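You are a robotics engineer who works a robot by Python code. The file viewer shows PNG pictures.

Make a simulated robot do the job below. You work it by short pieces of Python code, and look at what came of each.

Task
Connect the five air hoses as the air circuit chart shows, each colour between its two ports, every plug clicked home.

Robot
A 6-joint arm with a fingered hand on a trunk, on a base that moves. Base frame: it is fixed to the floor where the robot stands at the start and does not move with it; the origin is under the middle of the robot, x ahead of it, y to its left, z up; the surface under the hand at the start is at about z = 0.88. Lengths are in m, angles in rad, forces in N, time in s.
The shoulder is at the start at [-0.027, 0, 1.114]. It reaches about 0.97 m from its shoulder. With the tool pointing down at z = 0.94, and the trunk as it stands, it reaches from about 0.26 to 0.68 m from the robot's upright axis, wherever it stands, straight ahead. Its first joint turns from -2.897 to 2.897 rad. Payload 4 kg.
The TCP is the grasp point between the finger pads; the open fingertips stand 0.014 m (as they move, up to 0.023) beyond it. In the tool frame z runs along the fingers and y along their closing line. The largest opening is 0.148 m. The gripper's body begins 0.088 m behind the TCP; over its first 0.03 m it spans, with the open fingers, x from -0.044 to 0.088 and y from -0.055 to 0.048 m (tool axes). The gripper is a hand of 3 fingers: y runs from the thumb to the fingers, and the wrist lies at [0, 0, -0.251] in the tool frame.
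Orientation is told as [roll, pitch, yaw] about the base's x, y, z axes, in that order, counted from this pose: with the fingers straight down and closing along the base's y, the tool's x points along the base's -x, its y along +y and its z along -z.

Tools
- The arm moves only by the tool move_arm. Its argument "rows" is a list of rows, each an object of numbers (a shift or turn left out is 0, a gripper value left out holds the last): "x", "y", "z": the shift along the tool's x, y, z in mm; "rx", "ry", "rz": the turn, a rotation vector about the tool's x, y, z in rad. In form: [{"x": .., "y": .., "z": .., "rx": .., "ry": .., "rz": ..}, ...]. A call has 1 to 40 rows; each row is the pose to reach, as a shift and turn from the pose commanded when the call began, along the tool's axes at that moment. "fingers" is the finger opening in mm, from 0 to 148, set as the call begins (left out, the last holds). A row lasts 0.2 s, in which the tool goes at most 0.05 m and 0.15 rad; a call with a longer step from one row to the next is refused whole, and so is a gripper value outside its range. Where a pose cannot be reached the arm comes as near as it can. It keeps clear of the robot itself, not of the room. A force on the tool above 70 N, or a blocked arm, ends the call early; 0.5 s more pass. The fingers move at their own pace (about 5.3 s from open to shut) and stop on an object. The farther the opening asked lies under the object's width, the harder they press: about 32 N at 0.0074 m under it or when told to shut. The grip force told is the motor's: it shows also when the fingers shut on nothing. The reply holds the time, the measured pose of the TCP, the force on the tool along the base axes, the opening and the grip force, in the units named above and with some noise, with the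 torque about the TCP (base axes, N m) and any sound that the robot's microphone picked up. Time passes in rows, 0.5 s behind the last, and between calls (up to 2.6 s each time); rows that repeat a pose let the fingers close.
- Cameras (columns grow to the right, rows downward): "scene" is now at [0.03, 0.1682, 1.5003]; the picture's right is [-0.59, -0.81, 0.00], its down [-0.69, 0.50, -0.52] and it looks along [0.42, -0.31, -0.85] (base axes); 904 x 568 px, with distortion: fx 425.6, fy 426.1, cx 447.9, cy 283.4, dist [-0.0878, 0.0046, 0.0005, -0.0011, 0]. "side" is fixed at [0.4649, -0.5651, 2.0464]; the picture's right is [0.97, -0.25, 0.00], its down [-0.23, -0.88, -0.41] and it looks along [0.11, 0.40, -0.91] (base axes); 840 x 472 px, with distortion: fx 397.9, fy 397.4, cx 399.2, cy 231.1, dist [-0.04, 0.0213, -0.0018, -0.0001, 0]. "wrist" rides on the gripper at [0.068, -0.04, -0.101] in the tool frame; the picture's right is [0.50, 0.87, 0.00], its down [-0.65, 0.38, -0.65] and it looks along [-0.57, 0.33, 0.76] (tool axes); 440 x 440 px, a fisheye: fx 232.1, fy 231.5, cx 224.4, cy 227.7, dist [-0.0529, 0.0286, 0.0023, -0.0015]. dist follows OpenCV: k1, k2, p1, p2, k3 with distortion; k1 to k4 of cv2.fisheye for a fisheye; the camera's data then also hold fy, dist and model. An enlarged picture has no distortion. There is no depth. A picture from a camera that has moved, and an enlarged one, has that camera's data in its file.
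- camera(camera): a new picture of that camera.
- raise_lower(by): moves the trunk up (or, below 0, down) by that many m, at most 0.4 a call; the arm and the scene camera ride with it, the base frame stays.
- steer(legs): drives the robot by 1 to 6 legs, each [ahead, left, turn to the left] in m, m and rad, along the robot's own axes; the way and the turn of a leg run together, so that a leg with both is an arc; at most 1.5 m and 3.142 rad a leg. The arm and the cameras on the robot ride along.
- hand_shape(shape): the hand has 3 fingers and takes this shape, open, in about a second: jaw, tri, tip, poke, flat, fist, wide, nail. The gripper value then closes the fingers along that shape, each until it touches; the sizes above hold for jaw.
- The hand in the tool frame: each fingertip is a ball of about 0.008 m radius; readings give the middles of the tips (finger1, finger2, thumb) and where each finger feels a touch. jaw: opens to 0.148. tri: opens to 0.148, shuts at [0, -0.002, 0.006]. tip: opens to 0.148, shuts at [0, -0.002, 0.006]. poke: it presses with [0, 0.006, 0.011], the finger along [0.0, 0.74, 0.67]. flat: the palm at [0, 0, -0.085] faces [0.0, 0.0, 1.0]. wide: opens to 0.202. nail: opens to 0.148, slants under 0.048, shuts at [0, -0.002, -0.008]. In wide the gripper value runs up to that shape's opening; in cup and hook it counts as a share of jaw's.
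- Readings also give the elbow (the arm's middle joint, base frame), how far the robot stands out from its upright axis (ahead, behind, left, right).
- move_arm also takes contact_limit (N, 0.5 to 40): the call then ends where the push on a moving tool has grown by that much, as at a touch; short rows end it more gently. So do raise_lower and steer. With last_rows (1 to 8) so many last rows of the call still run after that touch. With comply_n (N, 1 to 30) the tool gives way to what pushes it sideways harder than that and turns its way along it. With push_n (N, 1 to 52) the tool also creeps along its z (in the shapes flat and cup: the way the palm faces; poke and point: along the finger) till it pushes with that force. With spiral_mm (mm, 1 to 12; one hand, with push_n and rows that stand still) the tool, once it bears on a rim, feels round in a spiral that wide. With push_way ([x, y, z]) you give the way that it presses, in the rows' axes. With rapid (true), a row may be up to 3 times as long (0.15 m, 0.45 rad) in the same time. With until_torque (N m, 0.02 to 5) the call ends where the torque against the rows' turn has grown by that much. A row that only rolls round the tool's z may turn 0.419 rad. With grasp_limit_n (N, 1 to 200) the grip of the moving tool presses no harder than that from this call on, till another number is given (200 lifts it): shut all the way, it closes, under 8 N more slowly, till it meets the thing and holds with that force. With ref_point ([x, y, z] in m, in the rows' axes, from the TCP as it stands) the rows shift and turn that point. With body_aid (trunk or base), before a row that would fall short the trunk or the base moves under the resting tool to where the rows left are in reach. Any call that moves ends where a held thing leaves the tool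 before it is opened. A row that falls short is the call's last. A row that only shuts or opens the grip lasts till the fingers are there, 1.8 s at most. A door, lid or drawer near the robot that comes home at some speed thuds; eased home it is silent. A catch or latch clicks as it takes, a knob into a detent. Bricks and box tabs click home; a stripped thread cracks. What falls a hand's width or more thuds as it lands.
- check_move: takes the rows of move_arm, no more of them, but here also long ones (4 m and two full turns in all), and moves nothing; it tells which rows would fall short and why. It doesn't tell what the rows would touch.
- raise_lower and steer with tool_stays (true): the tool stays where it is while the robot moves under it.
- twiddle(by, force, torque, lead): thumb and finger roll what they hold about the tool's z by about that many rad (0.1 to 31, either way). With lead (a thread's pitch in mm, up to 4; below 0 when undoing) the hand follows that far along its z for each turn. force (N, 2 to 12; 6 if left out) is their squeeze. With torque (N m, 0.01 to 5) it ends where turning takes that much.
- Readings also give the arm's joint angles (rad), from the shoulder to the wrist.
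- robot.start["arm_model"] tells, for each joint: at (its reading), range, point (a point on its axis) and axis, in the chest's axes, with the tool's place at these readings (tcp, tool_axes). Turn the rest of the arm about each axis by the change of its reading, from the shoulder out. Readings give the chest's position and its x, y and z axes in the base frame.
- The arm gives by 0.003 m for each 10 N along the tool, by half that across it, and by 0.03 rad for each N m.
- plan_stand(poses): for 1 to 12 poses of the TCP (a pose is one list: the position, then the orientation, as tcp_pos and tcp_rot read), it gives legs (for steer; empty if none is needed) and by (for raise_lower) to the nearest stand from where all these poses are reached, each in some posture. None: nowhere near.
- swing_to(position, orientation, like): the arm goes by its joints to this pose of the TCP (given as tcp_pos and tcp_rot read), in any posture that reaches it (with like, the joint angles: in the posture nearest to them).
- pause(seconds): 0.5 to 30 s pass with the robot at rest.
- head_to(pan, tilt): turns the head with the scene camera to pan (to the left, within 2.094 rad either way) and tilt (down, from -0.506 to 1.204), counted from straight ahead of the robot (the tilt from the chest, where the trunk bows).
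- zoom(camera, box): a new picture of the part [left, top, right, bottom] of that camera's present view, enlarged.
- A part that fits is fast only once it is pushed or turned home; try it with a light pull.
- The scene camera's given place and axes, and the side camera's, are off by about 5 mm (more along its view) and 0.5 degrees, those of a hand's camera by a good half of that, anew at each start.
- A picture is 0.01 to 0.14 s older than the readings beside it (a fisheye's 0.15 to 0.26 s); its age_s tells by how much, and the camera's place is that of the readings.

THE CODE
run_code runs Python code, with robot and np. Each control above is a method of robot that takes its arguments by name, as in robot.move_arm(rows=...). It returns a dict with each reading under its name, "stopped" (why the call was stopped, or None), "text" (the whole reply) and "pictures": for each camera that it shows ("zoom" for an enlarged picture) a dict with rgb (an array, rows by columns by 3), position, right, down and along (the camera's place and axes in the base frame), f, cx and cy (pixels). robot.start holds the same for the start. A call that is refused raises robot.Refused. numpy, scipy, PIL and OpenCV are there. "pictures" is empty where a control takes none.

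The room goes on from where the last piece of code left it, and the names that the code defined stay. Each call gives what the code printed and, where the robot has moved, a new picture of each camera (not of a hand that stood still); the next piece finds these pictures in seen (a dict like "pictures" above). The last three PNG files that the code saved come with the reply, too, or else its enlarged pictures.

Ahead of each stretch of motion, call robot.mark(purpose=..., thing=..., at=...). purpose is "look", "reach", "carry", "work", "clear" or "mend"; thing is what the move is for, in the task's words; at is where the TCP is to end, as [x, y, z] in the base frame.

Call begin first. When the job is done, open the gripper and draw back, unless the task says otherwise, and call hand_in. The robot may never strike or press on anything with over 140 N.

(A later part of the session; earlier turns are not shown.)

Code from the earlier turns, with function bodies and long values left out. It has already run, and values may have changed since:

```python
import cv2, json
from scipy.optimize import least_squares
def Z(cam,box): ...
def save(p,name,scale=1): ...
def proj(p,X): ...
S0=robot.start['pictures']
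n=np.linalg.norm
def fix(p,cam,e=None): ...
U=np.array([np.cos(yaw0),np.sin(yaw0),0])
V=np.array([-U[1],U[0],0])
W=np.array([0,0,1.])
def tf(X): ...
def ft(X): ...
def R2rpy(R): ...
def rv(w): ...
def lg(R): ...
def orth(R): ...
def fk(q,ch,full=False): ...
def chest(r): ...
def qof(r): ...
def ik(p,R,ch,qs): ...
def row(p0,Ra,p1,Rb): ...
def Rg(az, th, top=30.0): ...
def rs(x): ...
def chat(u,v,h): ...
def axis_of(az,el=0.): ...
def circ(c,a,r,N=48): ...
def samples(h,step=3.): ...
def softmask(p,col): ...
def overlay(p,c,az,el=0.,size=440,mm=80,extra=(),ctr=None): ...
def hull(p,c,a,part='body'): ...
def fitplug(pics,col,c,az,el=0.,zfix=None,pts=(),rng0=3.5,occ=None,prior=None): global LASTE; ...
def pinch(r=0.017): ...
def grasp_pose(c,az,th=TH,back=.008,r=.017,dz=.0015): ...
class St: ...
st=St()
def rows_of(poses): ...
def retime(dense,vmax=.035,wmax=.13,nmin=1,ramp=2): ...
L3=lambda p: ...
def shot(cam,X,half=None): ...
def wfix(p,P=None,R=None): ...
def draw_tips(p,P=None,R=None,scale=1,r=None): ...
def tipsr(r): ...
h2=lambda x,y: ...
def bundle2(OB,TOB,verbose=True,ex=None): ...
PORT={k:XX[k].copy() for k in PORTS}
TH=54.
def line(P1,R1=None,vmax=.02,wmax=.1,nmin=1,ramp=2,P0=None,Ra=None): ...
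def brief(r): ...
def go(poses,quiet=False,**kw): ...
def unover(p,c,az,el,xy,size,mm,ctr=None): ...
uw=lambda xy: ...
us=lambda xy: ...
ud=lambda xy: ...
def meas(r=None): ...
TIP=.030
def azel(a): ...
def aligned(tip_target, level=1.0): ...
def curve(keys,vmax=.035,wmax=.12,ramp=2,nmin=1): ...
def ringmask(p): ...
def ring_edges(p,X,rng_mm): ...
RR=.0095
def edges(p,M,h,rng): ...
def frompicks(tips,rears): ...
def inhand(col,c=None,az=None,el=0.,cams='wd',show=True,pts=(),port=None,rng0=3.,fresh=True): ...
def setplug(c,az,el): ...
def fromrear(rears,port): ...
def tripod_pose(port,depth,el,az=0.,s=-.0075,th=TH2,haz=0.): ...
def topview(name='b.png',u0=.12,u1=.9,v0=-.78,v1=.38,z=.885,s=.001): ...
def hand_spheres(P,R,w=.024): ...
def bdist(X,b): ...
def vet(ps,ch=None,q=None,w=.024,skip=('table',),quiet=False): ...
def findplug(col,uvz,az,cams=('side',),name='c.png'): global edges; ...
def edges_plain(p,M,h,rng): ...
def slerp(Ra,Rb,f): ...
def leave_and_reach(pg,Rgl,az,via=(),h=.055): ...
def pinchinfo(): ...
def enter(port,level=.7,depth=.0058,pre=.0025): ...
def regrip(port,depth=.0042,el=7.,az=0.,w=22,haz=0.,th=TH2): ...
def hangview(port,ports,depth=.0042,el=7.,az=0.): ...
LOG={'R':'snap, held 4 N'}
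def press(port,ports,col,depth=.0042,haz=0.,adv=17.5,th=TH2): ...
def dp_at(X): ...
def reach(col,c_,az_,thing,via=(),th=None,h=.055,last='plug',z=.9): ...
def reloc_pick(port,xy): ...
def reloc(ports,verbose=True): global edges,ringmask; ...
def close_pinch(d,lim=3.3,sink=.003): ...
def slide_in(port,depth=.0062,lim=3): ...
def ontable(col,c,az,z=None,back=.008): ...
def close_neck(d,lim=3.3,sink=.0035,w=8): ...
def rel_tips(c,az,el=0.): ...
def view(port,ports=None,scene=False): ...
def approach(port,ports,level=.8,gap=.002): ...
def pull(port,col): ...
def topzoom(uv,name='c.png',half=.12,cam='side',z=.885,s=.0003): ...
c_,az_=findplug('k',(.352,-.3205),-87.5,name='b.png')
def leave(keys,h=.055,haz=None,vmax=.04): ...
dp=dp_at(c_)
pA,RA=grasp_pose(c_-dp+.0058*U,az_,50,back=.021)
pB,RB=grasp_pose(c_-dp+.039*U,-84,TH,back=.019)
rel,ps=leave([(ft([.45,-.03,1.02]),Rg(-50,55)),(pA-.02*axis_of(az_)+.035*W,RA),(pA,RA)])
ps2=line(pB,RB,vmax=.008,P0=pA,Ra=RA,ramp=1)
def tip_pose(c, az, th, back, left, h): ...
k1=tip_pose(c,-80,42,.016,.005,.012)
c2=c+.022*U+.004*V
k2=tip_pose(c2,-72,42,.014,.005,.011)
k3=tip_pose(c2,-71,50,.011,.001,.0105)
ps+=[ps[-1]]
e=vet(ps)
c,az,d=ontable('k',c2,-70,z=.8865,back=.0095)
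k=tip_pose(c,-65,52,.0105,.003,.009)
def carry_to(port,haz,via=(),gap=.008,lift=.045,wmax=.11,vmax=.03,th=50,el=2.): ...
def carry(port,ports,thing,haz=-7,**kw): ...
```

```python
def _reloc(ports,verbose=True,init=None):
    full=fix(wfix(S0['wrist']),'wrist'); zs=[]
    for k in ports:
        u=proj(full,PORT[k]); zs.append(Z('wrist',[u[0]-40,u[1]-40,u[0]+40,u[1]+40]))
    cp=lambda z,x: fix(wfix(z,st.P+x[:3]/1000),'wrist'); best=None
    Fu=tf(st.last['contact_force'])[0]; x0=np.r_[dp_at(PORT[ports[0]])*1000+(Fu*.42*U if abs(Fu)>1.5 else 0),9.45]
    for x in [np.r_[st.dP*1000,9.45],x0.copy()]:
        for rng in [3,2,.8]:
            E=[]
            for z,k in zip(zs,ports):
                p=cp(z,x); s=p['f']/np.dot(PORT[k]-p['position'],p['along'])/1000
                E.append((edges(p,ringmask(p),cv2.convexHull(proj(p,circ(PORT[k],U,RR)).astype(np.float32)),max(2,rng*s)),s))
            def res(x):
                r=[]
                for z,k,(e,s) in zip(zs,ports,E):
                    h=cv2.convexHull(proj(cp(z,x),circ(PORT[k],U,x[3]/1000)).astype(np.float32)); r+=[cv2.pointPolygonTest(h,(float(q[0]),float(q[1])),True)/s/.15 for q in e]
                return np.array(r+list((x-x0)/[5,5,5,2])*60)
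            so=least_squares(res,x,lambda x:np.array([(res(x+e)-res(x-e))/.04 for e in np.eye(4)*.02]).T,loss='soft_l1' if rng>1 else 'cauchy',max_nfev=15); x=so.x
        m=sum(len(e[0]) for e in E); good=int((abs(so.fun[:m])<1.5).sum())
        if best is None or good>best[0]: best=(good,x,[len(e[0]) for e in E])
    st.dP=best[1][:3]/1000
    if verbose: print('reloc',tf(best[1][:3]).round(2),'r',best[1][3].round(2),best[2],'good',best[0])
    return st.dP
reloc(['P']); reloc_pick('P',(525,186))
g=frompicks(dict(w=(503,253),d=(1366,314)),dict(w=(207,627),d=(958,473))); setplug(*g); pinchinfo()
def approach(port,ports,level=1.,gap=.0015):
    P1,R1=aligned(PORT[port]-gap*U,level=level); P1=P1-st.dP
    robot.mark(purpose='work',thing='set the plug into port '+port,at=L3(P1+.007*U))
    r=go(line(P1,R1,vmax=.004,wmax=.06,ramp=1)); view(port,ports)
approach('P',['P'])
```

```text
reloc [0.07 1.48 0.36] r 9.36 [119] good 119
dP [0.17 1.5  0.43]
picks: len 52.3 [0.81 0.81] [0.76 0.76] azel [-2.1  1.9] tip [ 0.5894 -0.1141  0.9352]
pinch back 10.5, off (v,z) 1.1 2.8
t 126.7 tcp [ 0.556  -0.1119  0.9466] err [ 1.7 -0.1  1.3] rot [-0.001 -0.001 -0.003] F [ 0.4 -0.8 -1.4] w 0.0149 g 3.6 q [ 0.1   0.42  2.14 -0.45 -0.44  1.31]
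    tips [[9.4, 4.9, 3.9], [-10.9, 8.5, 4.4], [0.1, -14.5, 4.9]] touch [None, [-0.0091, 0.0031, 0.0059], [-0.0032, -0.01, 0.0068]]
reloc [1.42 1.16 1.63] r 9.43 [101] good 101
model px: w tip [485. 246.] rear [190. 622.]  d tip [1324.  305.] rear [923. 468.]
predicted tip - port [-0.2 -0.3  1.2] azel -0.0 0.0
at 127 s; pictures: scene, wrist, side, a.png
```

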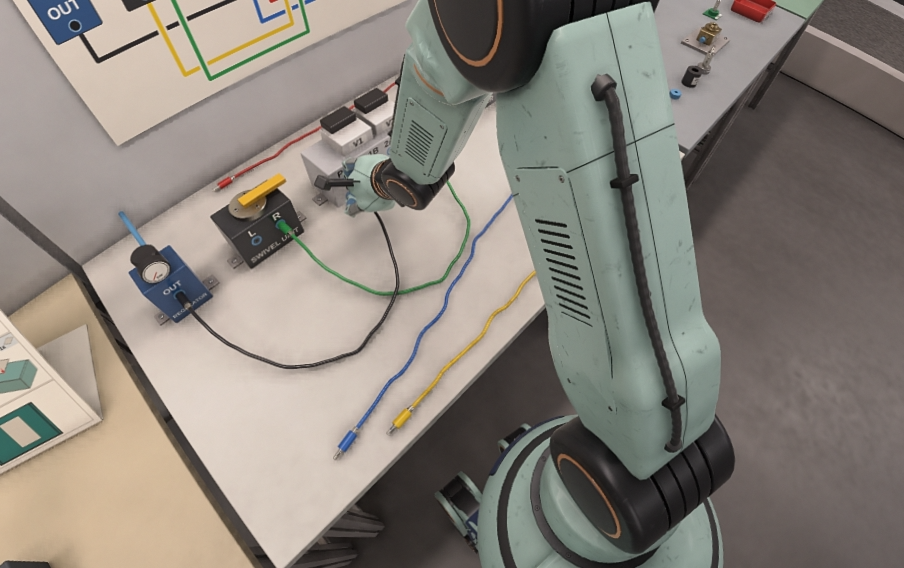

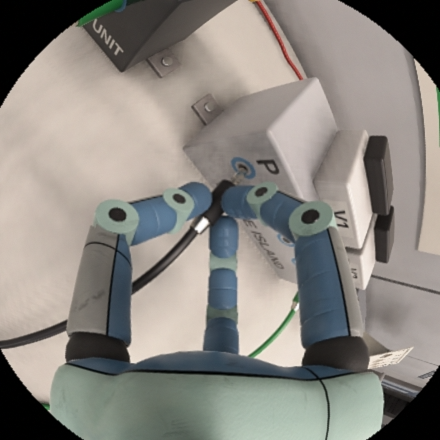

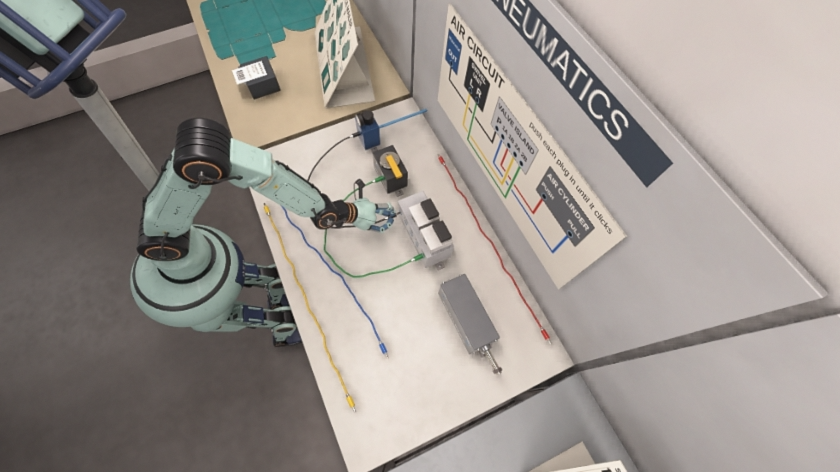

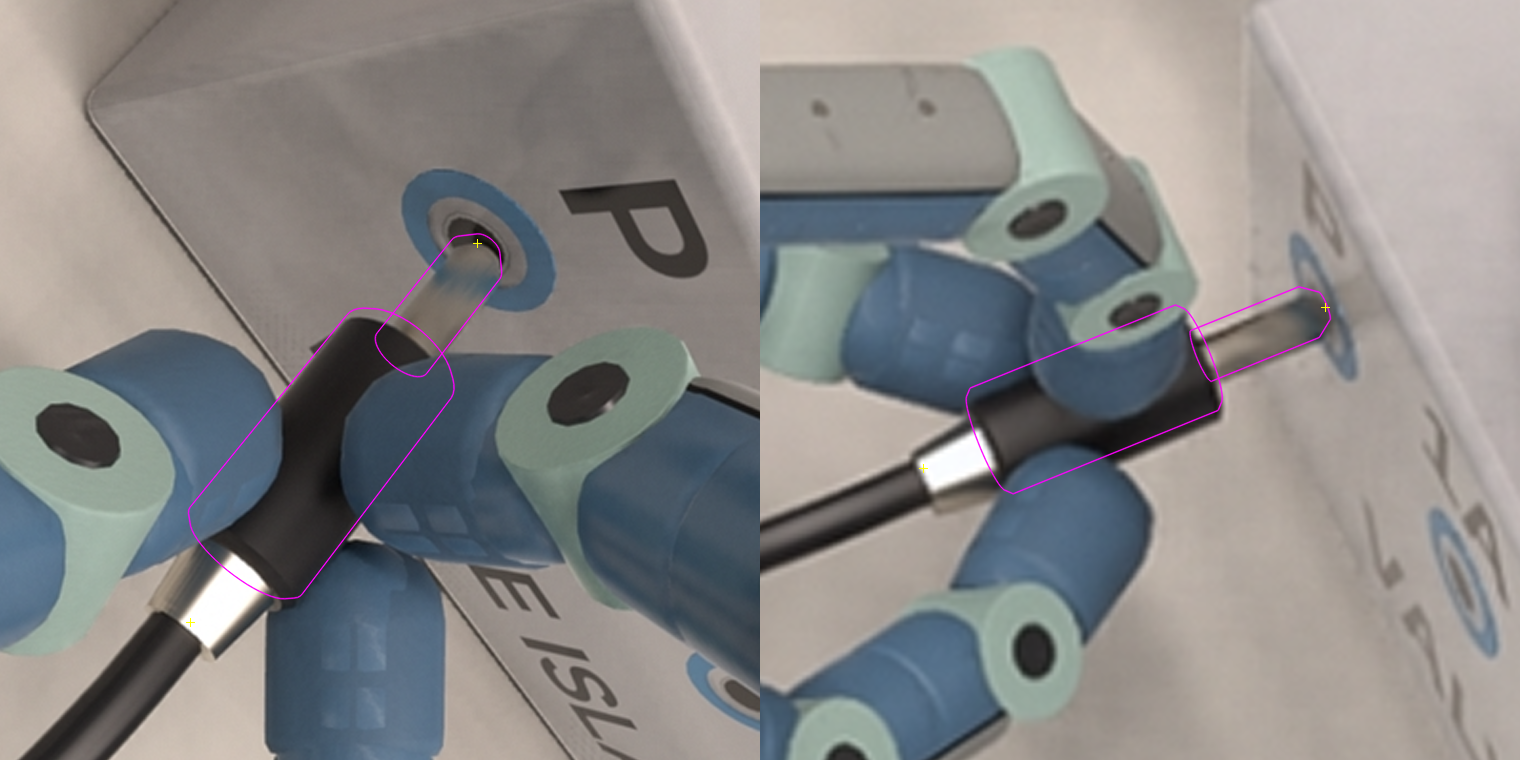

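```python
reloc_pick('P',(477,241.5))
g=frompicks(dict(w=(482,254),d=(1326,310)),dict(w=(184,631),d=(924,479))); setplug(*g); print((tf(g[0]+TIP*axis_of(*g[1:])-PORT['P'])*1e3).round(1))
def slide_in(port,depth=.0055,lim=3.5):
    tip=st.P+st.dP+st.R@(st.ct+TIP*st.at); e=PORT[port]-tip; du=e@U; lat=e-du*U; P_=st.P+lat; N=int(np.ceil((du+depth)/.0016))
    return go(([(P_,st.R)] if n(lat)>.0005 else [])+[(P_+(du+depth)*(i+1)/N*U,st.R) for i in range(N)],contact_limit=lim)
r=slide_in('P'); view('P',['P'])
```

```text
dP [1.36 1.08 1.63]
picks: len 52.3 [0.3 0.3] [0.21 0.21] azel [0.3 0.6] tip [ 0.5953 -0.1125  0.936 ]
[-0.5 -1.   0.7]
t 128.2 tcp [ 0.5602 -0.1108  0.9448] err [-0.1  0.   0.2] rot [-0.001 -0.001 -0.003] F [-1.1  0.4 -0.3] w 0.0142 g 3.2 q [ 0.09  0.43  2.13 -0.44 -0.43  1.31]
    tips [[9.4, 4.9, 3.9], [-12.1, 8.0, 6.5], [0.1, -14.5, 4.9]] touch [None, [-0.0102, 0.0014, 0.0074], [-0.004, -0.0088, 0.0063]]
reloc [0.63 1.66 0.72] r 9.37 [82] good 82
model px: w tip [487. 245.] rear [189. 623.]  d tip [1324.  303.] rear [924. 470.]
predicted tip - port [ 4.8  0.6 -0.9] azel 0.3 0.6
at 128 s; pictures: scene, wrist, side, a.png
```

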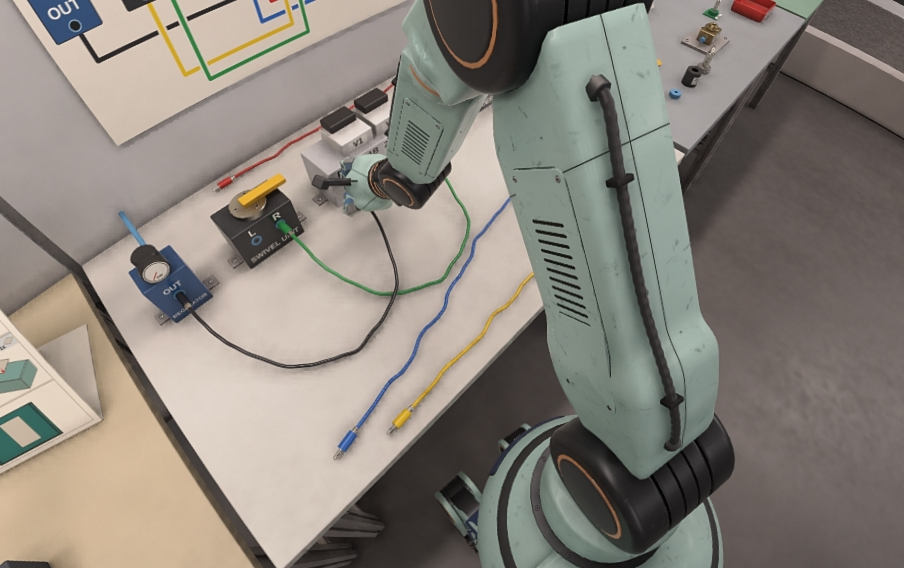

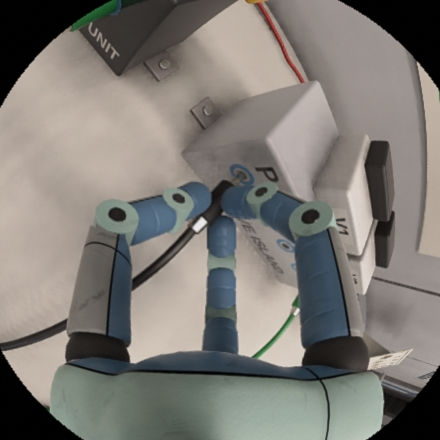

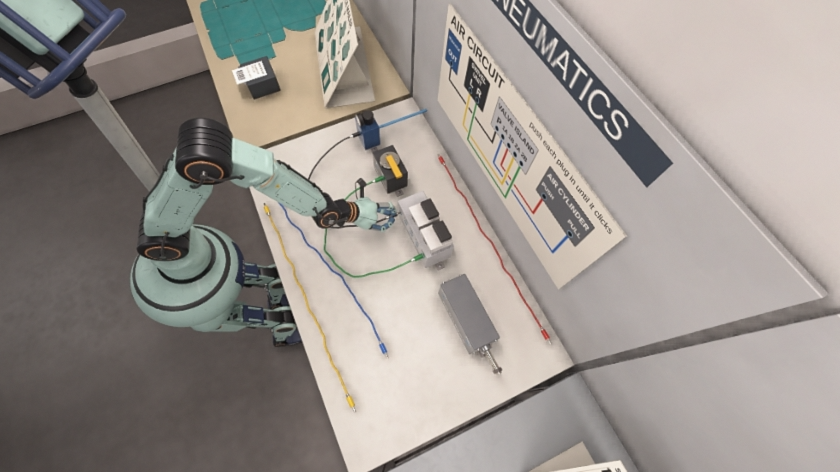

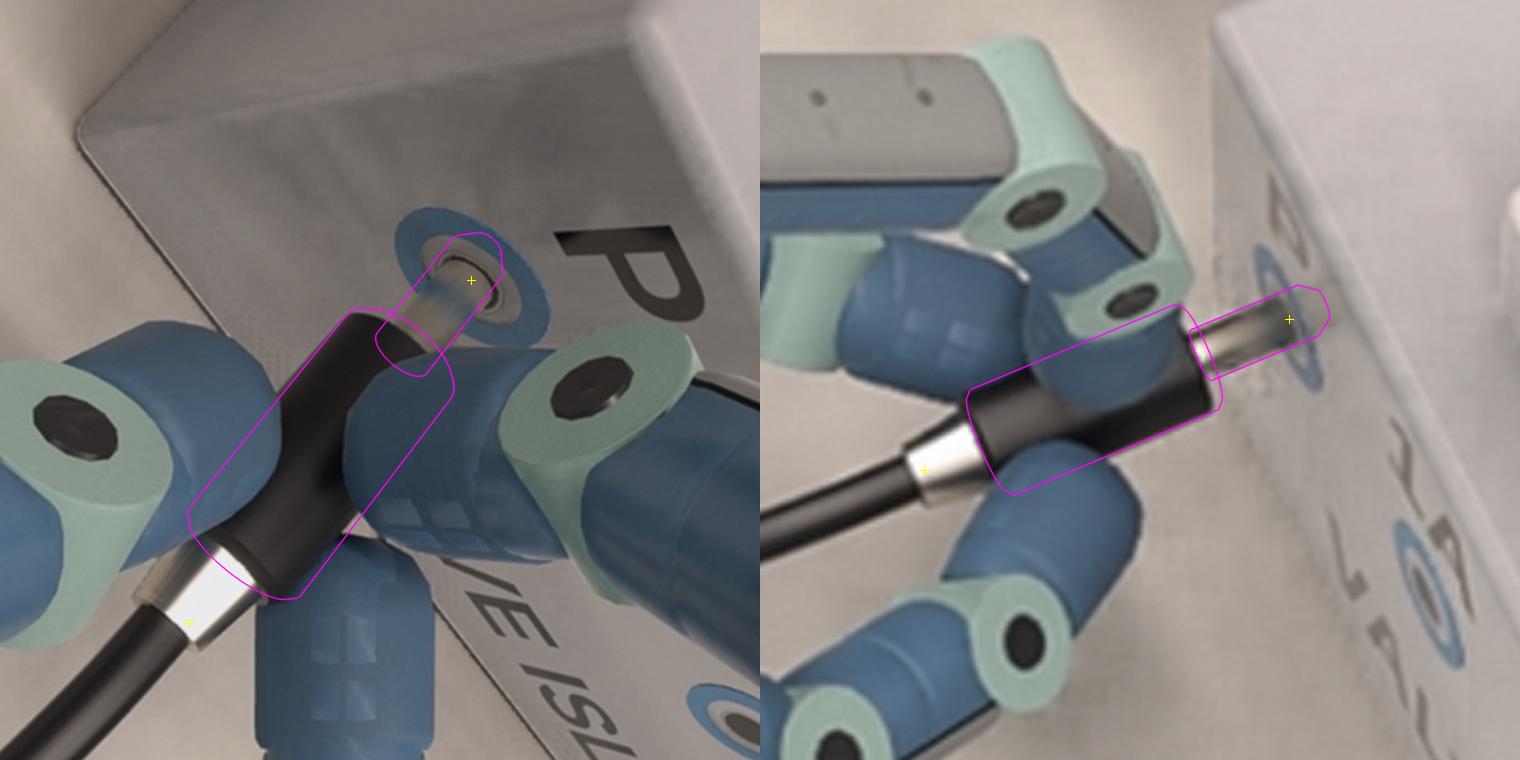

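```python
import inspect
n=np.linalg.norm
view('P',['P'])
print(st.last['text'])
```

```text
reloc [0.63 1.66 0.72] r 9.36 [83] good 83
model px: w tip [487. 245.] rear [189. 623.]  d tip [1324.  303.] rear [924. 470.]
predicted tip - port [ 4.8  0.6 -0.9] azel 0.3 0.6
t: 128.2
tcp_pos: [0.5715, -0.0141, 0.9444]
tcp_rot: [0.511, 0.699, -2.289]
contact_force: [-1.2, 0.2, -0.3]
wrist_torque: [-0.01, 0.03, 0.0]
width: 0.0142
gripper_force: 3.2
shape: jaw
fingertips: [[0.0094, 0.0049, 0.0039], [-0.0121, 0.008, 0.0065], [0.0001, -0.0145, 0.0049]]
touch: [-, [-0.0102, 0.0014, 0.0074], [-0.004, -0.0088, 0.0063]]
joint angles: [0.094, 0.431, 0.0, 2.129, -0.442, -0.428, 1.307]
elbow: [0.2078, -0.0178, 1.407]
joints allow a turn about the tool's z of: [1.571, -4.363]
trunk travel left (down, up): [-0.265, 0.052]
robot x, y, heading: [-0.0011, 0.003, -0.0]
stands out: [0.596, 0.285, 0.351, 0.26]
chest position: [-0.0563, -0.001, 1.1182]
chest axes: [[0.9899, 0.0, -0.1421], [0.0, 1.0, 0.0], [0.1421, 0.0, 0.9899]]
head pan, tilt: [-0.634, 1.021]
at 128 s; pictures: a.png
```

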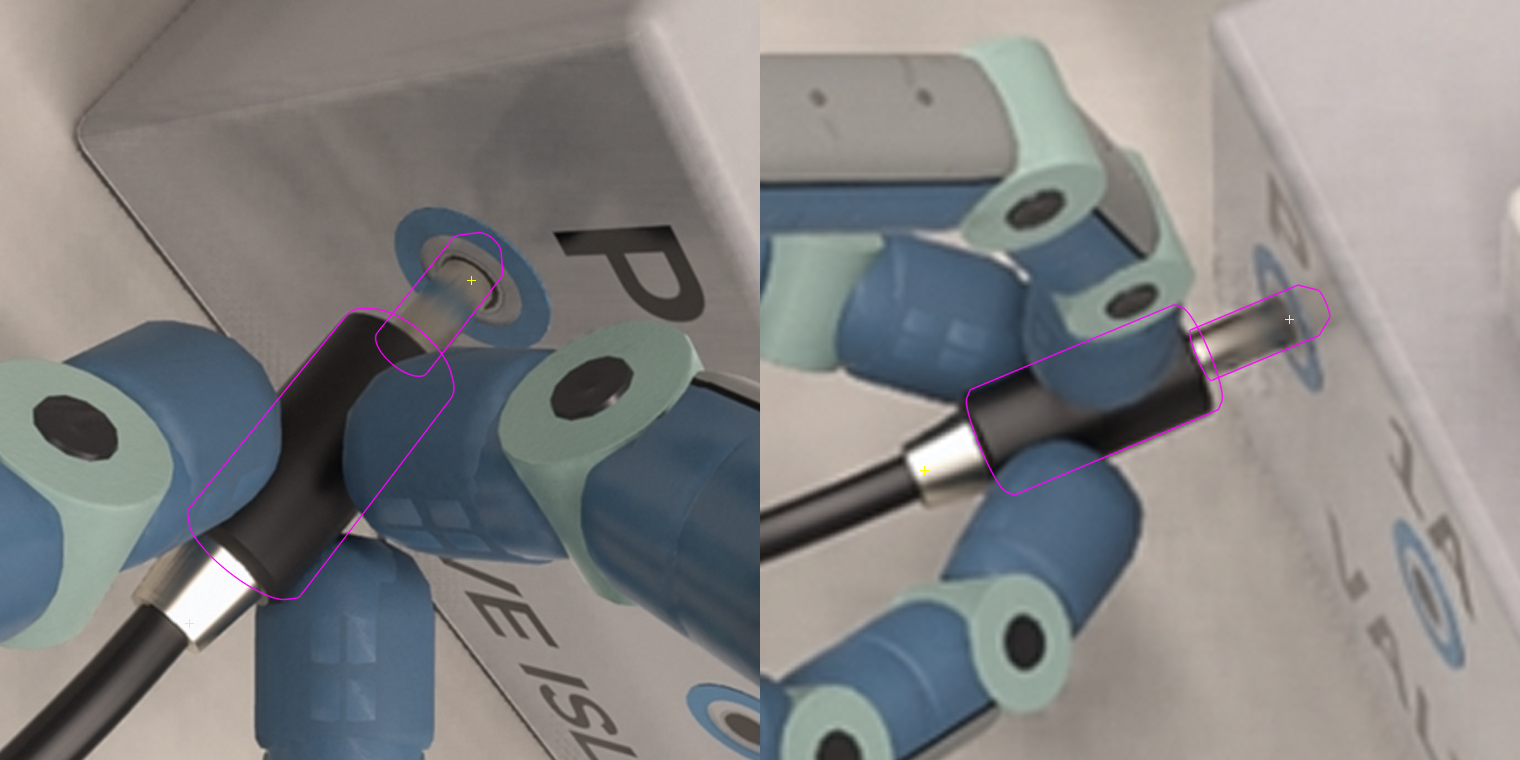

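```python
g=fromrear(dict(w=(168,623),d=(912,477)),'P')
robot.mark(purpose='work',thing='set the black hose plug into port P',at=L3(st.P+.001*U))
r=go([(st.P+.0011*U,st.R)],contact_limit=3.)
view('P',['P'])
```

```text
rear-port [-48.4   0.9  -3.3] [0.21 0.21] azel [-1.1  3.9] depth 3.5
t 128.9 tcp [ 0.562  -0.1107  0.9453] err [0.6 0.1 0.7] rot [-0.001 -0.001 -0.003] F [-2.5 -0.8 -1.1] w 0.0142 g 3.0 q [ 0.09  0.43  2.13 -0.44 -0.43  1.31]
    tips [[9.4, 4.9, 3.9], [-12.1, 8.0, 6.5], [0.1, -14.5, 4.9]] touch [None, [-0.01, 0.0017, 0.0065], [-0.0036, -0.0098, 0.0069]]
reloc [0.21 1.74 1.11] r 9.4 [72] good 71
model px: w tip [497. 248.] rear [173. 615.]  d tip [1325.  302.] rear [923. 471.]
predicted tip - port [4.2 0.  0.6] azel -1.1 3.9
at 129 s; pictures: scene, wrist, side, a.png
```

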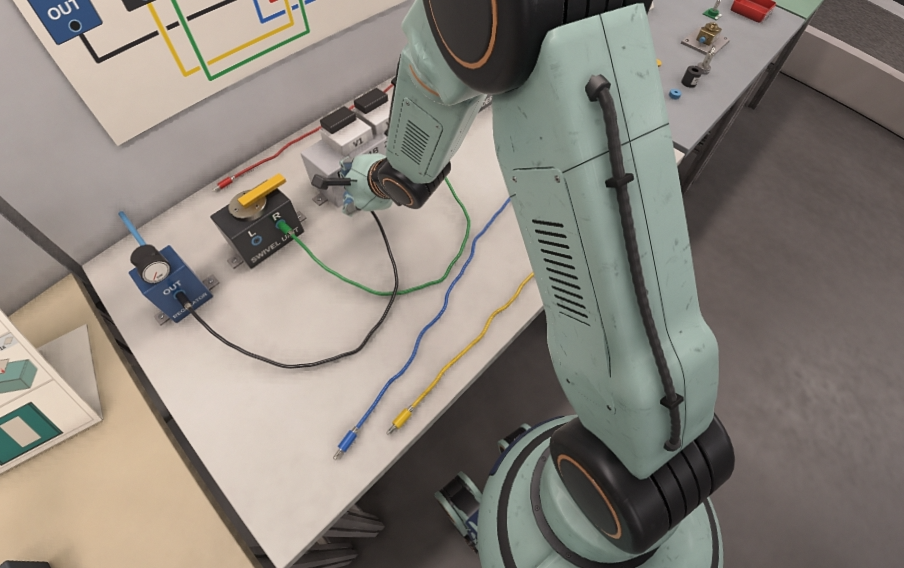

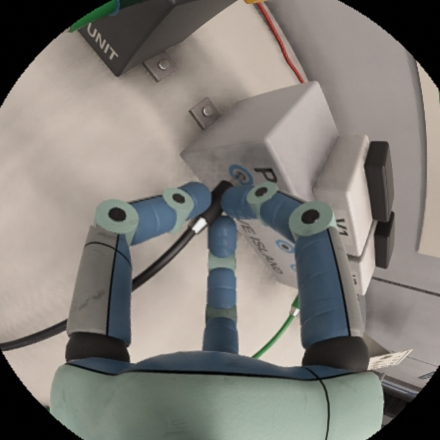

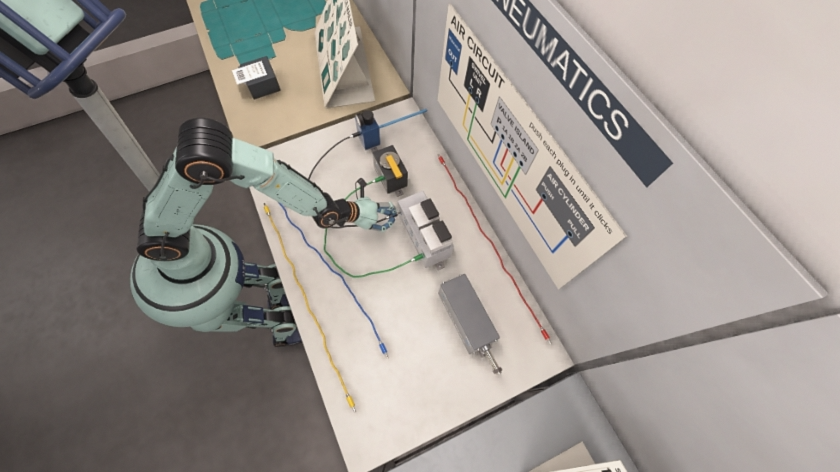

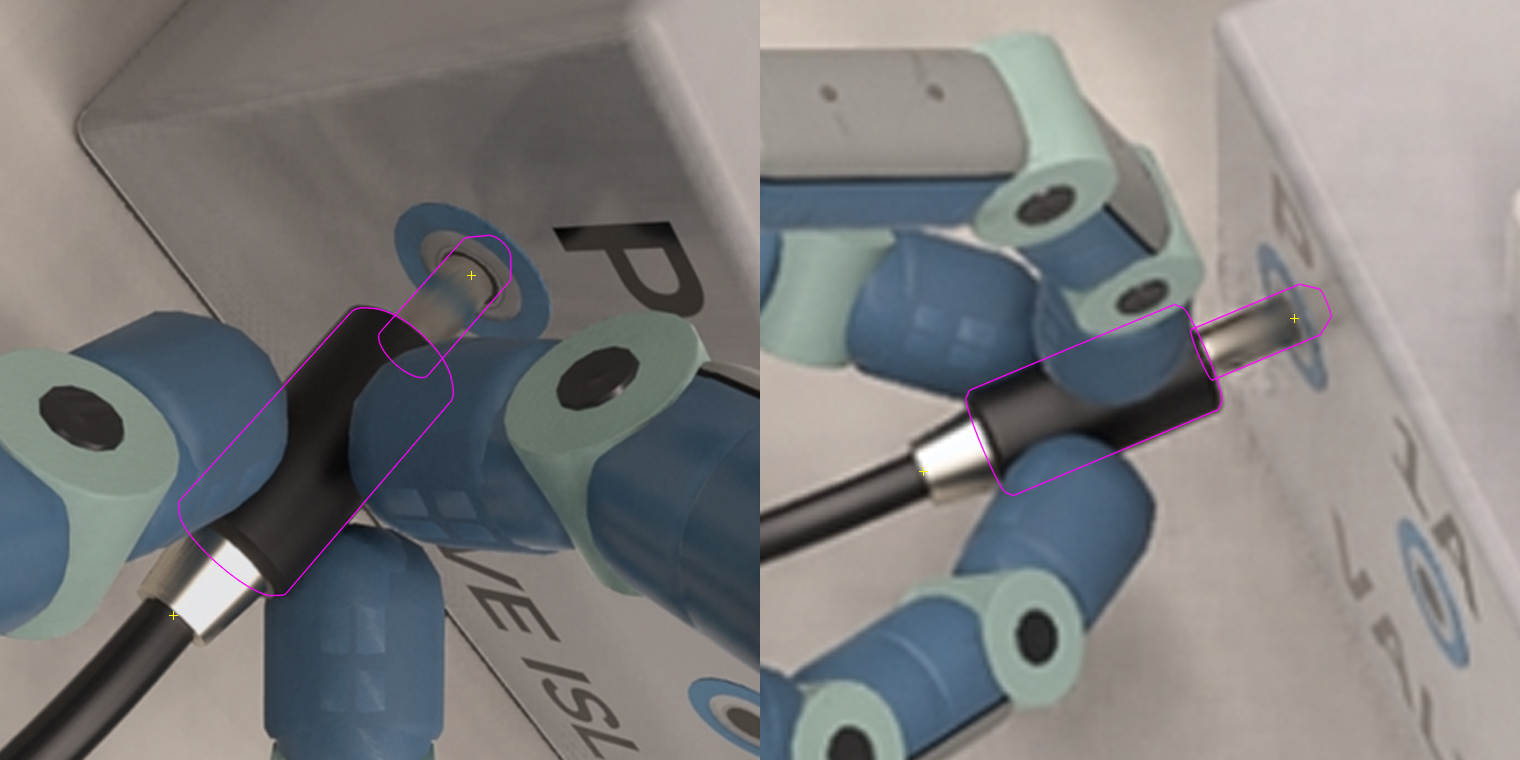

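```python
g=fromrear(dict(w=(176,616),d=(921,472)),'P')
r=regrip('P',.0041,el=7,az=-2)
hangview('P',['P'],.0041,7,-2)
```

```text
rear-port [-47.8   0.9  -2.6] [0.18 0.18] azel [-1.   3.1] depth 4.1
t 131.4 tcp [ 0.5585 -0.1089  0.9327] err [ 2.1  2.1 -0.1] rot [-0.003  0.003 -0.004] F [ 0.1 -0.4  0.5] w 0.0221 g 0.0 q [ 0.14  0.65  2.25 -0.33 -1.16  1.1 ]
    tips [[17.1, 9.2, 6.1], [-17.8, 9.5, 5.6], [0.3, -18.0, 5.7]] touch None
reloc [1.1  2.65 0.61] r 9.39 [65] good 65
model px: w tip [446. 265.] rear [250. 608.]  d tip [1326.  300.] rear [923. 473.]
predicted tip - port [ 4.1 -0.1  0.5] azel -2.0 7.0
at 131 s; pictures: scene, wrist, side, a.png
```

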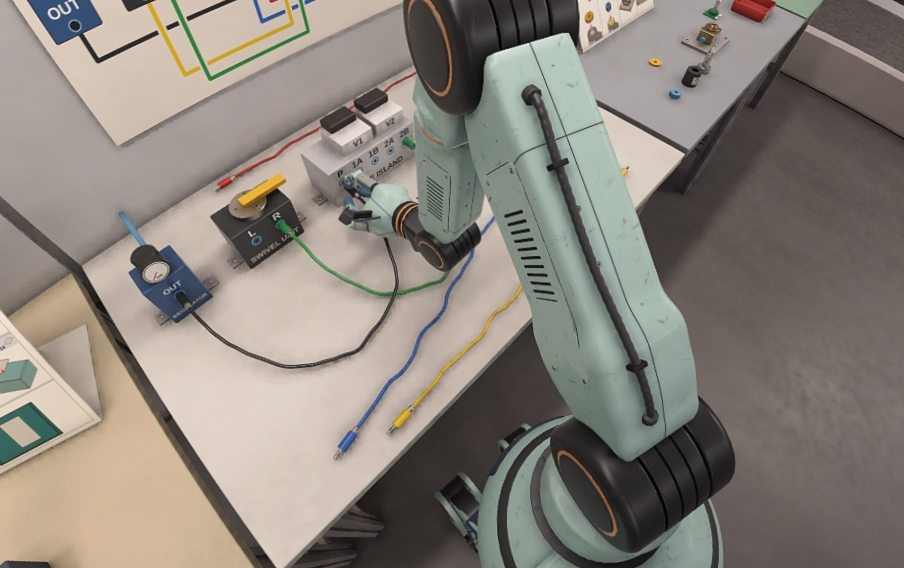

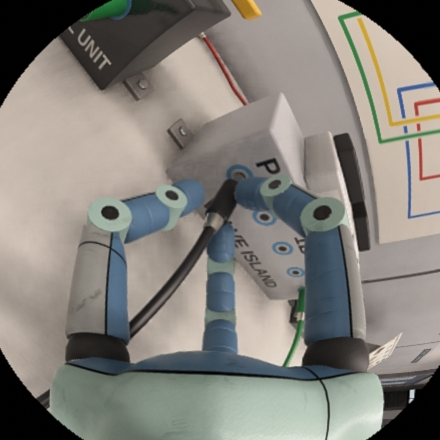

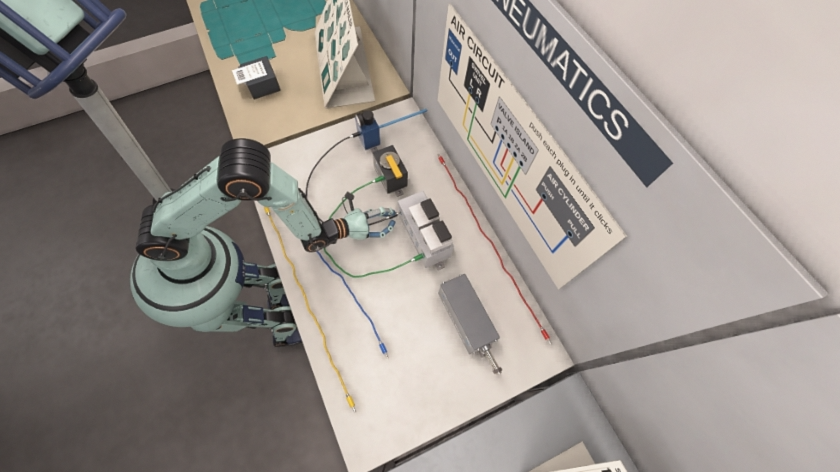

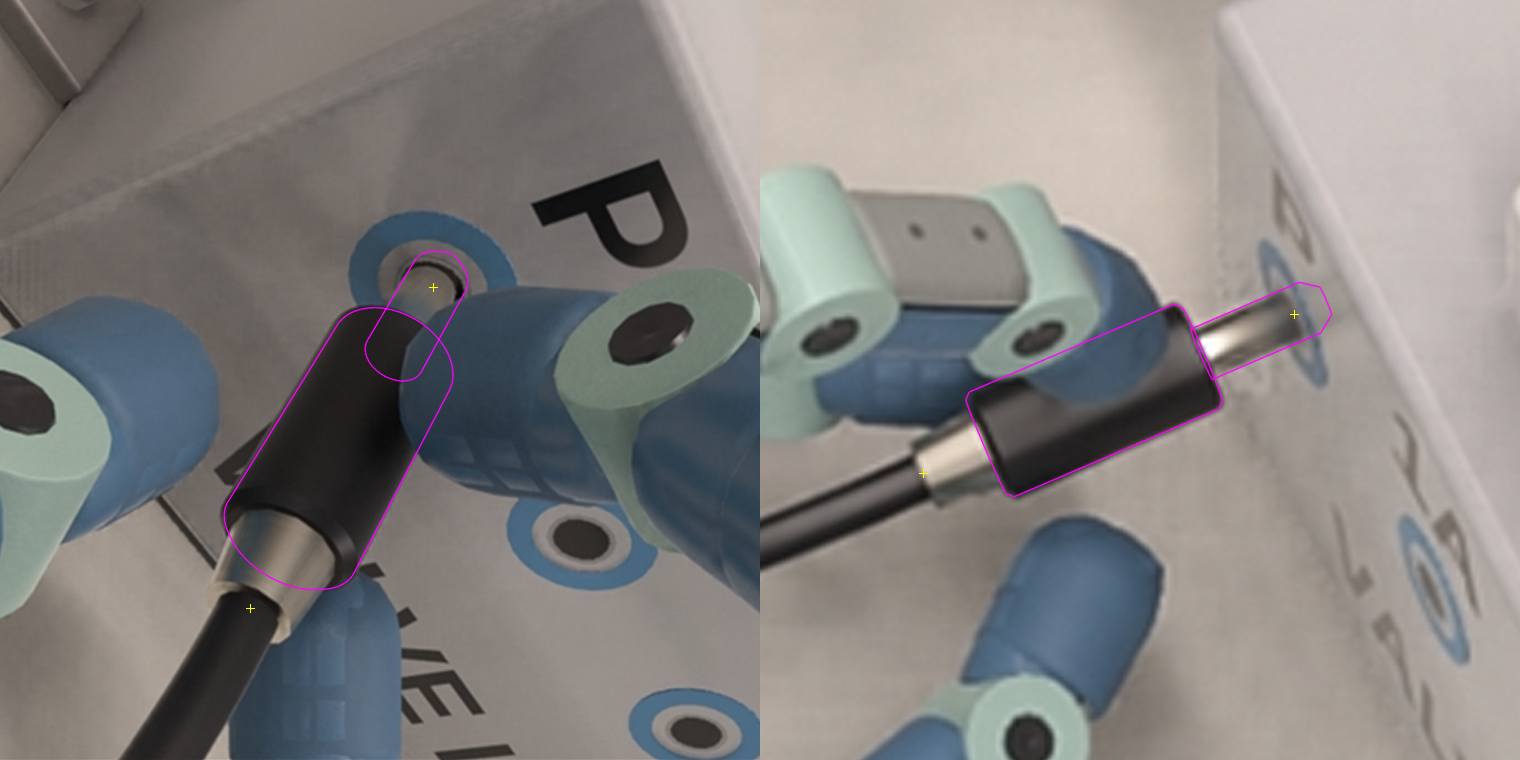

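```python
print(press('P',['P'],'black',depth=.0041)); print(LOG)
```

```text
t 132.6 tcp [ 0.559  -0.1102  0.9394] err [2.9 1.8 1. ] rot [-0.003  0.003 -0.003] F [-0.2  0.2 -1. ] w 0.0109 g 13.8 q [ 0.15  0.63  2.25 -0.34 -1.15  1.11]
    tips [[9.8, 5.0, 5.3], [-11.3, 6.8, 5.7], [-0.4, -12.8, 5.4]] touch [[0.0038, 0.003, 0.0069], [-0.0081, 0.0043, 0.0044], [-0.0013, -0.0072, 0.0053]]
t 134.6 tcp [ 0.5706 -0.1116  0.9386] err [-2.9  0.4  0.2] rot [-0.002  0.004 -0.003] F [-9.5  1.7  1.2] w 0.0116 g 19.9 q [ 0.14  0.64  2.21 -0.33 -1.12  1.12]
    tips [[8.3, 4.6, 4.4], [-12.2, 6.1, 5.2], [-0.4, -12.8, 5.4]] touch [[0.0034, 0.0025, 0.006], [-0.0082, 0.0034, 0.005], [-0.0011, -0.0076, 0.0048]]
    !! heard: snap
t 135.6 tcp [ 0.5691 -0.1111  0.9398] err [3.6 0.9 1.4] rot [-0.002 -0.    -0.004] F [6.1 0.5 0.7] w 0.0111 g 19.8 q [ 0.14  0.64  2.22 -0.33 -1.13  1.11]
    tips [[7.9, 4.7, 5.3], [-12.1, 5.6, 5.8], [-0.4, -12.8, 5.4]] touch [[0.0037, 0.0027, 0.0057], [-0.0086, 0.0031, 0.0057], [-0.0007, -0.007, 0.0049]]
reloc [4.04 2.21 1.58] r 9.25 [41] good 41
model px: w tip [428. 265.] rear [284. 612.]  d tip [1324.  305.] rear [924. 468.]
predicted tip - port [16. -0.  0.] azel 0.0 0.0
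True
{'R': 'snap, held 4 N', '2B': 'snap, pull 6.1 N', 'OUT': 'snap, pull 3.5 N', 'P': 'snap, pull 6.1 N'}
at 136 s; pictures: scene, wrist, side, a.png
```

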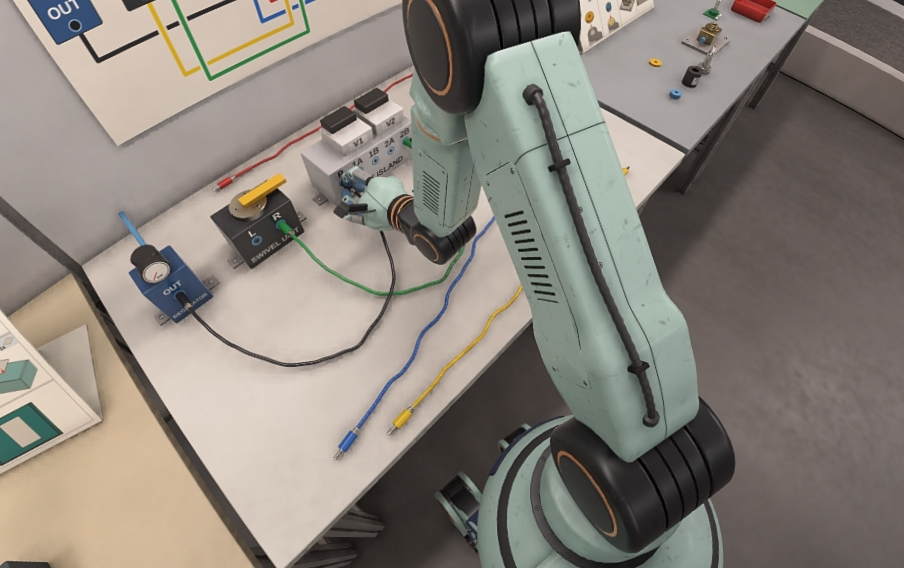

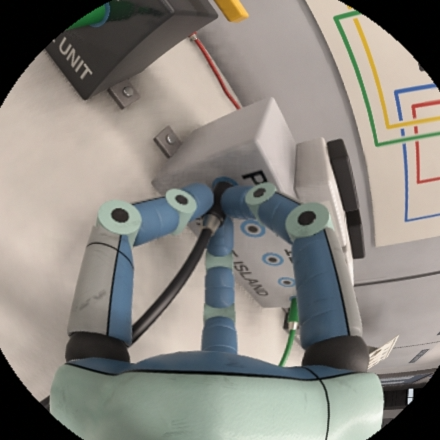

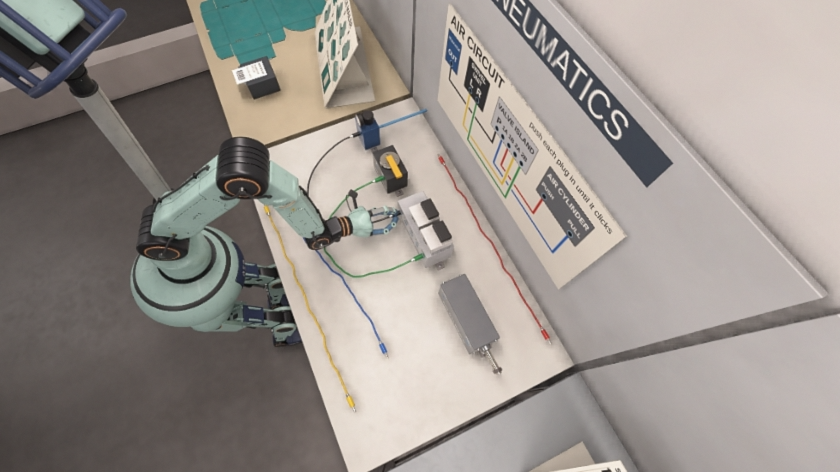

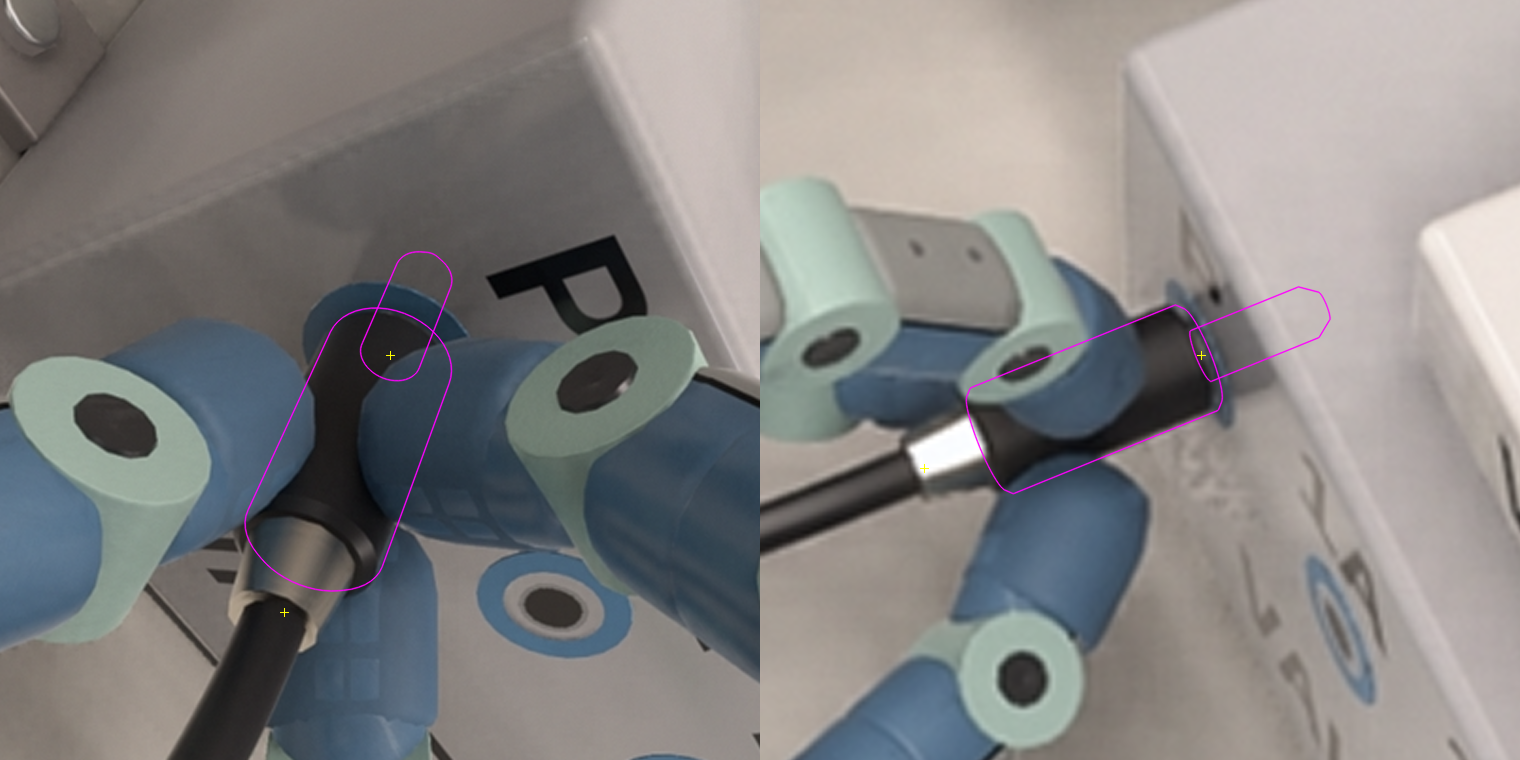

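```python
def segd(X,A,B):
    f=np.clip((X-A)@(B-A)/((B-A)@(B-A)),0,1); return n(X-A-f*(B-A))
def nb_clear(P,R,w,ports):
    out={}
    for k in ports:
        best=(9,)
        for nm,X,rr in hand_spheres(P,R,w):
            d=min(segd(X,PORT[k],PORT[k]-.028*U)-.0067,segd(X,PORT[k]-.028*U,PORT[k]-.08*U-.008*W)-.0033,segd(X,PORT[k]-.08*U-.008*W,PORT[k]-.2*U-.045*W)-.0033)-rr
            if d<best[0]: best=(d,nm)
        out[k]=(round(best[0]*1e3,1),best[1])
    return out
for th in (50,60,66,72):
    for w in (.012,.022,.024):
        for dep in (.004,.016):
            P_,R_=tripod_pose('1B',dep,0 if w==.012 or dep>.01 else 7,th=th)
            print(th,w,dep,nb_clear(P_,R_,w,['1A','2A']))
topview()
```

```text
50 0.012 0.004 {'1A': (np.float64(2.3), 'thdip'), '2A': (np.float64(2.3), 'f2dip')}
50 0.012 0.016 {'1A': (np.float64(2.1), 'thdip'), '2A': (np.float64(2.1), 'f2dip')}
50 0.022 0.004 {'1A': (np.float64(-1.5), 'thdip'), '2A': (np.float64(-1.5), 'f2dip')}
50 0.022 0.016 {'1A': (np.float64(-2.1), 'thdip'), '2A': (np.float64(-2.1), 'f2dip')}
50 0.024 0.004 {'1A': (np.float64(-2.2), 'thdip'), '2A': (np.float64(-2.2), 'f2dip')}
50 0.024 0.016 {'1A': (np.float64(-2.9), 'thdip'), '2A': (np.float64(-2.9), 'f2dip')}
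60 0.012 0.004 {'1A': (np.float64(-3.5), 'thpip'), '2A': (np.float64(-3.5), 'f2pip')}
60 0.012 0.016 {'1A': (np.float64(-5.6), 'thpip'), '2A': (np.float64(-5.6), 'f2pip')}
60 0.022 0.004 {'1A': (np.float64(-7.0), 'thpip'), '2A': (np.float64(-7.0), 'f2pip')}
60 0.022 0.016 {'1A': (np.float64(-5.6), 'thpip'), '2A': (np.float64(-5.6), 'f2pip')}
60 0.024 0.004 {'1A': (np.float64(-7.0), 'thpip'), '2A': (np.float64(-7.0), 'f2pip')}
60 0.024 0.016 {'1A': (np.float64(-5.6), 'thpip'), '2A': (np.float64(-5.6), 'f2pip')}
66 0.012 0.004 {'1A': (np.float64(-8.0), 'thpip'), '2A': (np.float64(-8.0), 'f2pip')}
66 0.012 0.016 {'1A': (np.float64(-9.6), 'thpip'), '2A': (np.float64(-9.6), 'f2pip')}
66 0.022 0.004 {'1A': (np.float64(-10.1), 'thpip'), '2A': (np.float64(-10.1), 'f2pip')}
66 0.022 0.016 {'1A': (np.float64(-9.6), 'thpip'), '2A': (np.float64(-9.6), 'f2pip')}
66 0.024 0.004 {'1A': (np.float64(-10.1), 'thpip'), '2A': (np.float64(-10.1), 'f2pip')}
66 0.024 0.016 {'1A': (np.float64(-9.6), 'thpip'), '2A': (np.float64(-9.6), 'f2pip')}
72 0.012 0.004 {'1A': (np.float64(-10.1), 'thpip'), '2A': (np.float64(-10.0), 'f2pip')}
72 0.012 0.016 {'1A': (np.float64(-9.0), 'thpip'), '2A': (np.float64(-9.0), 'f2pip')}
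72 0.022 0.004 {'1A': (np.float64(-8.0), 'thpip'), '2A': (np.float64(-8.0), 'f2pip')}
72 0.022 0.016 {'1A': (np.float64(-9.0), 'thpip'), '2A': (np.float64(-9.0), 'f2pip')}
72 0.024 0.004 {'1A': (np.float64(-8.0), 'thpip'), '2A': (np.float64(-8.0), 'f2pip')}
72 0.024 0.016 {'1A': (np.float64(-9.0), 'thpip'), '2A': (np.float64(-9.0), 'f2pip')}
at 136 s; pictures: b.png
```

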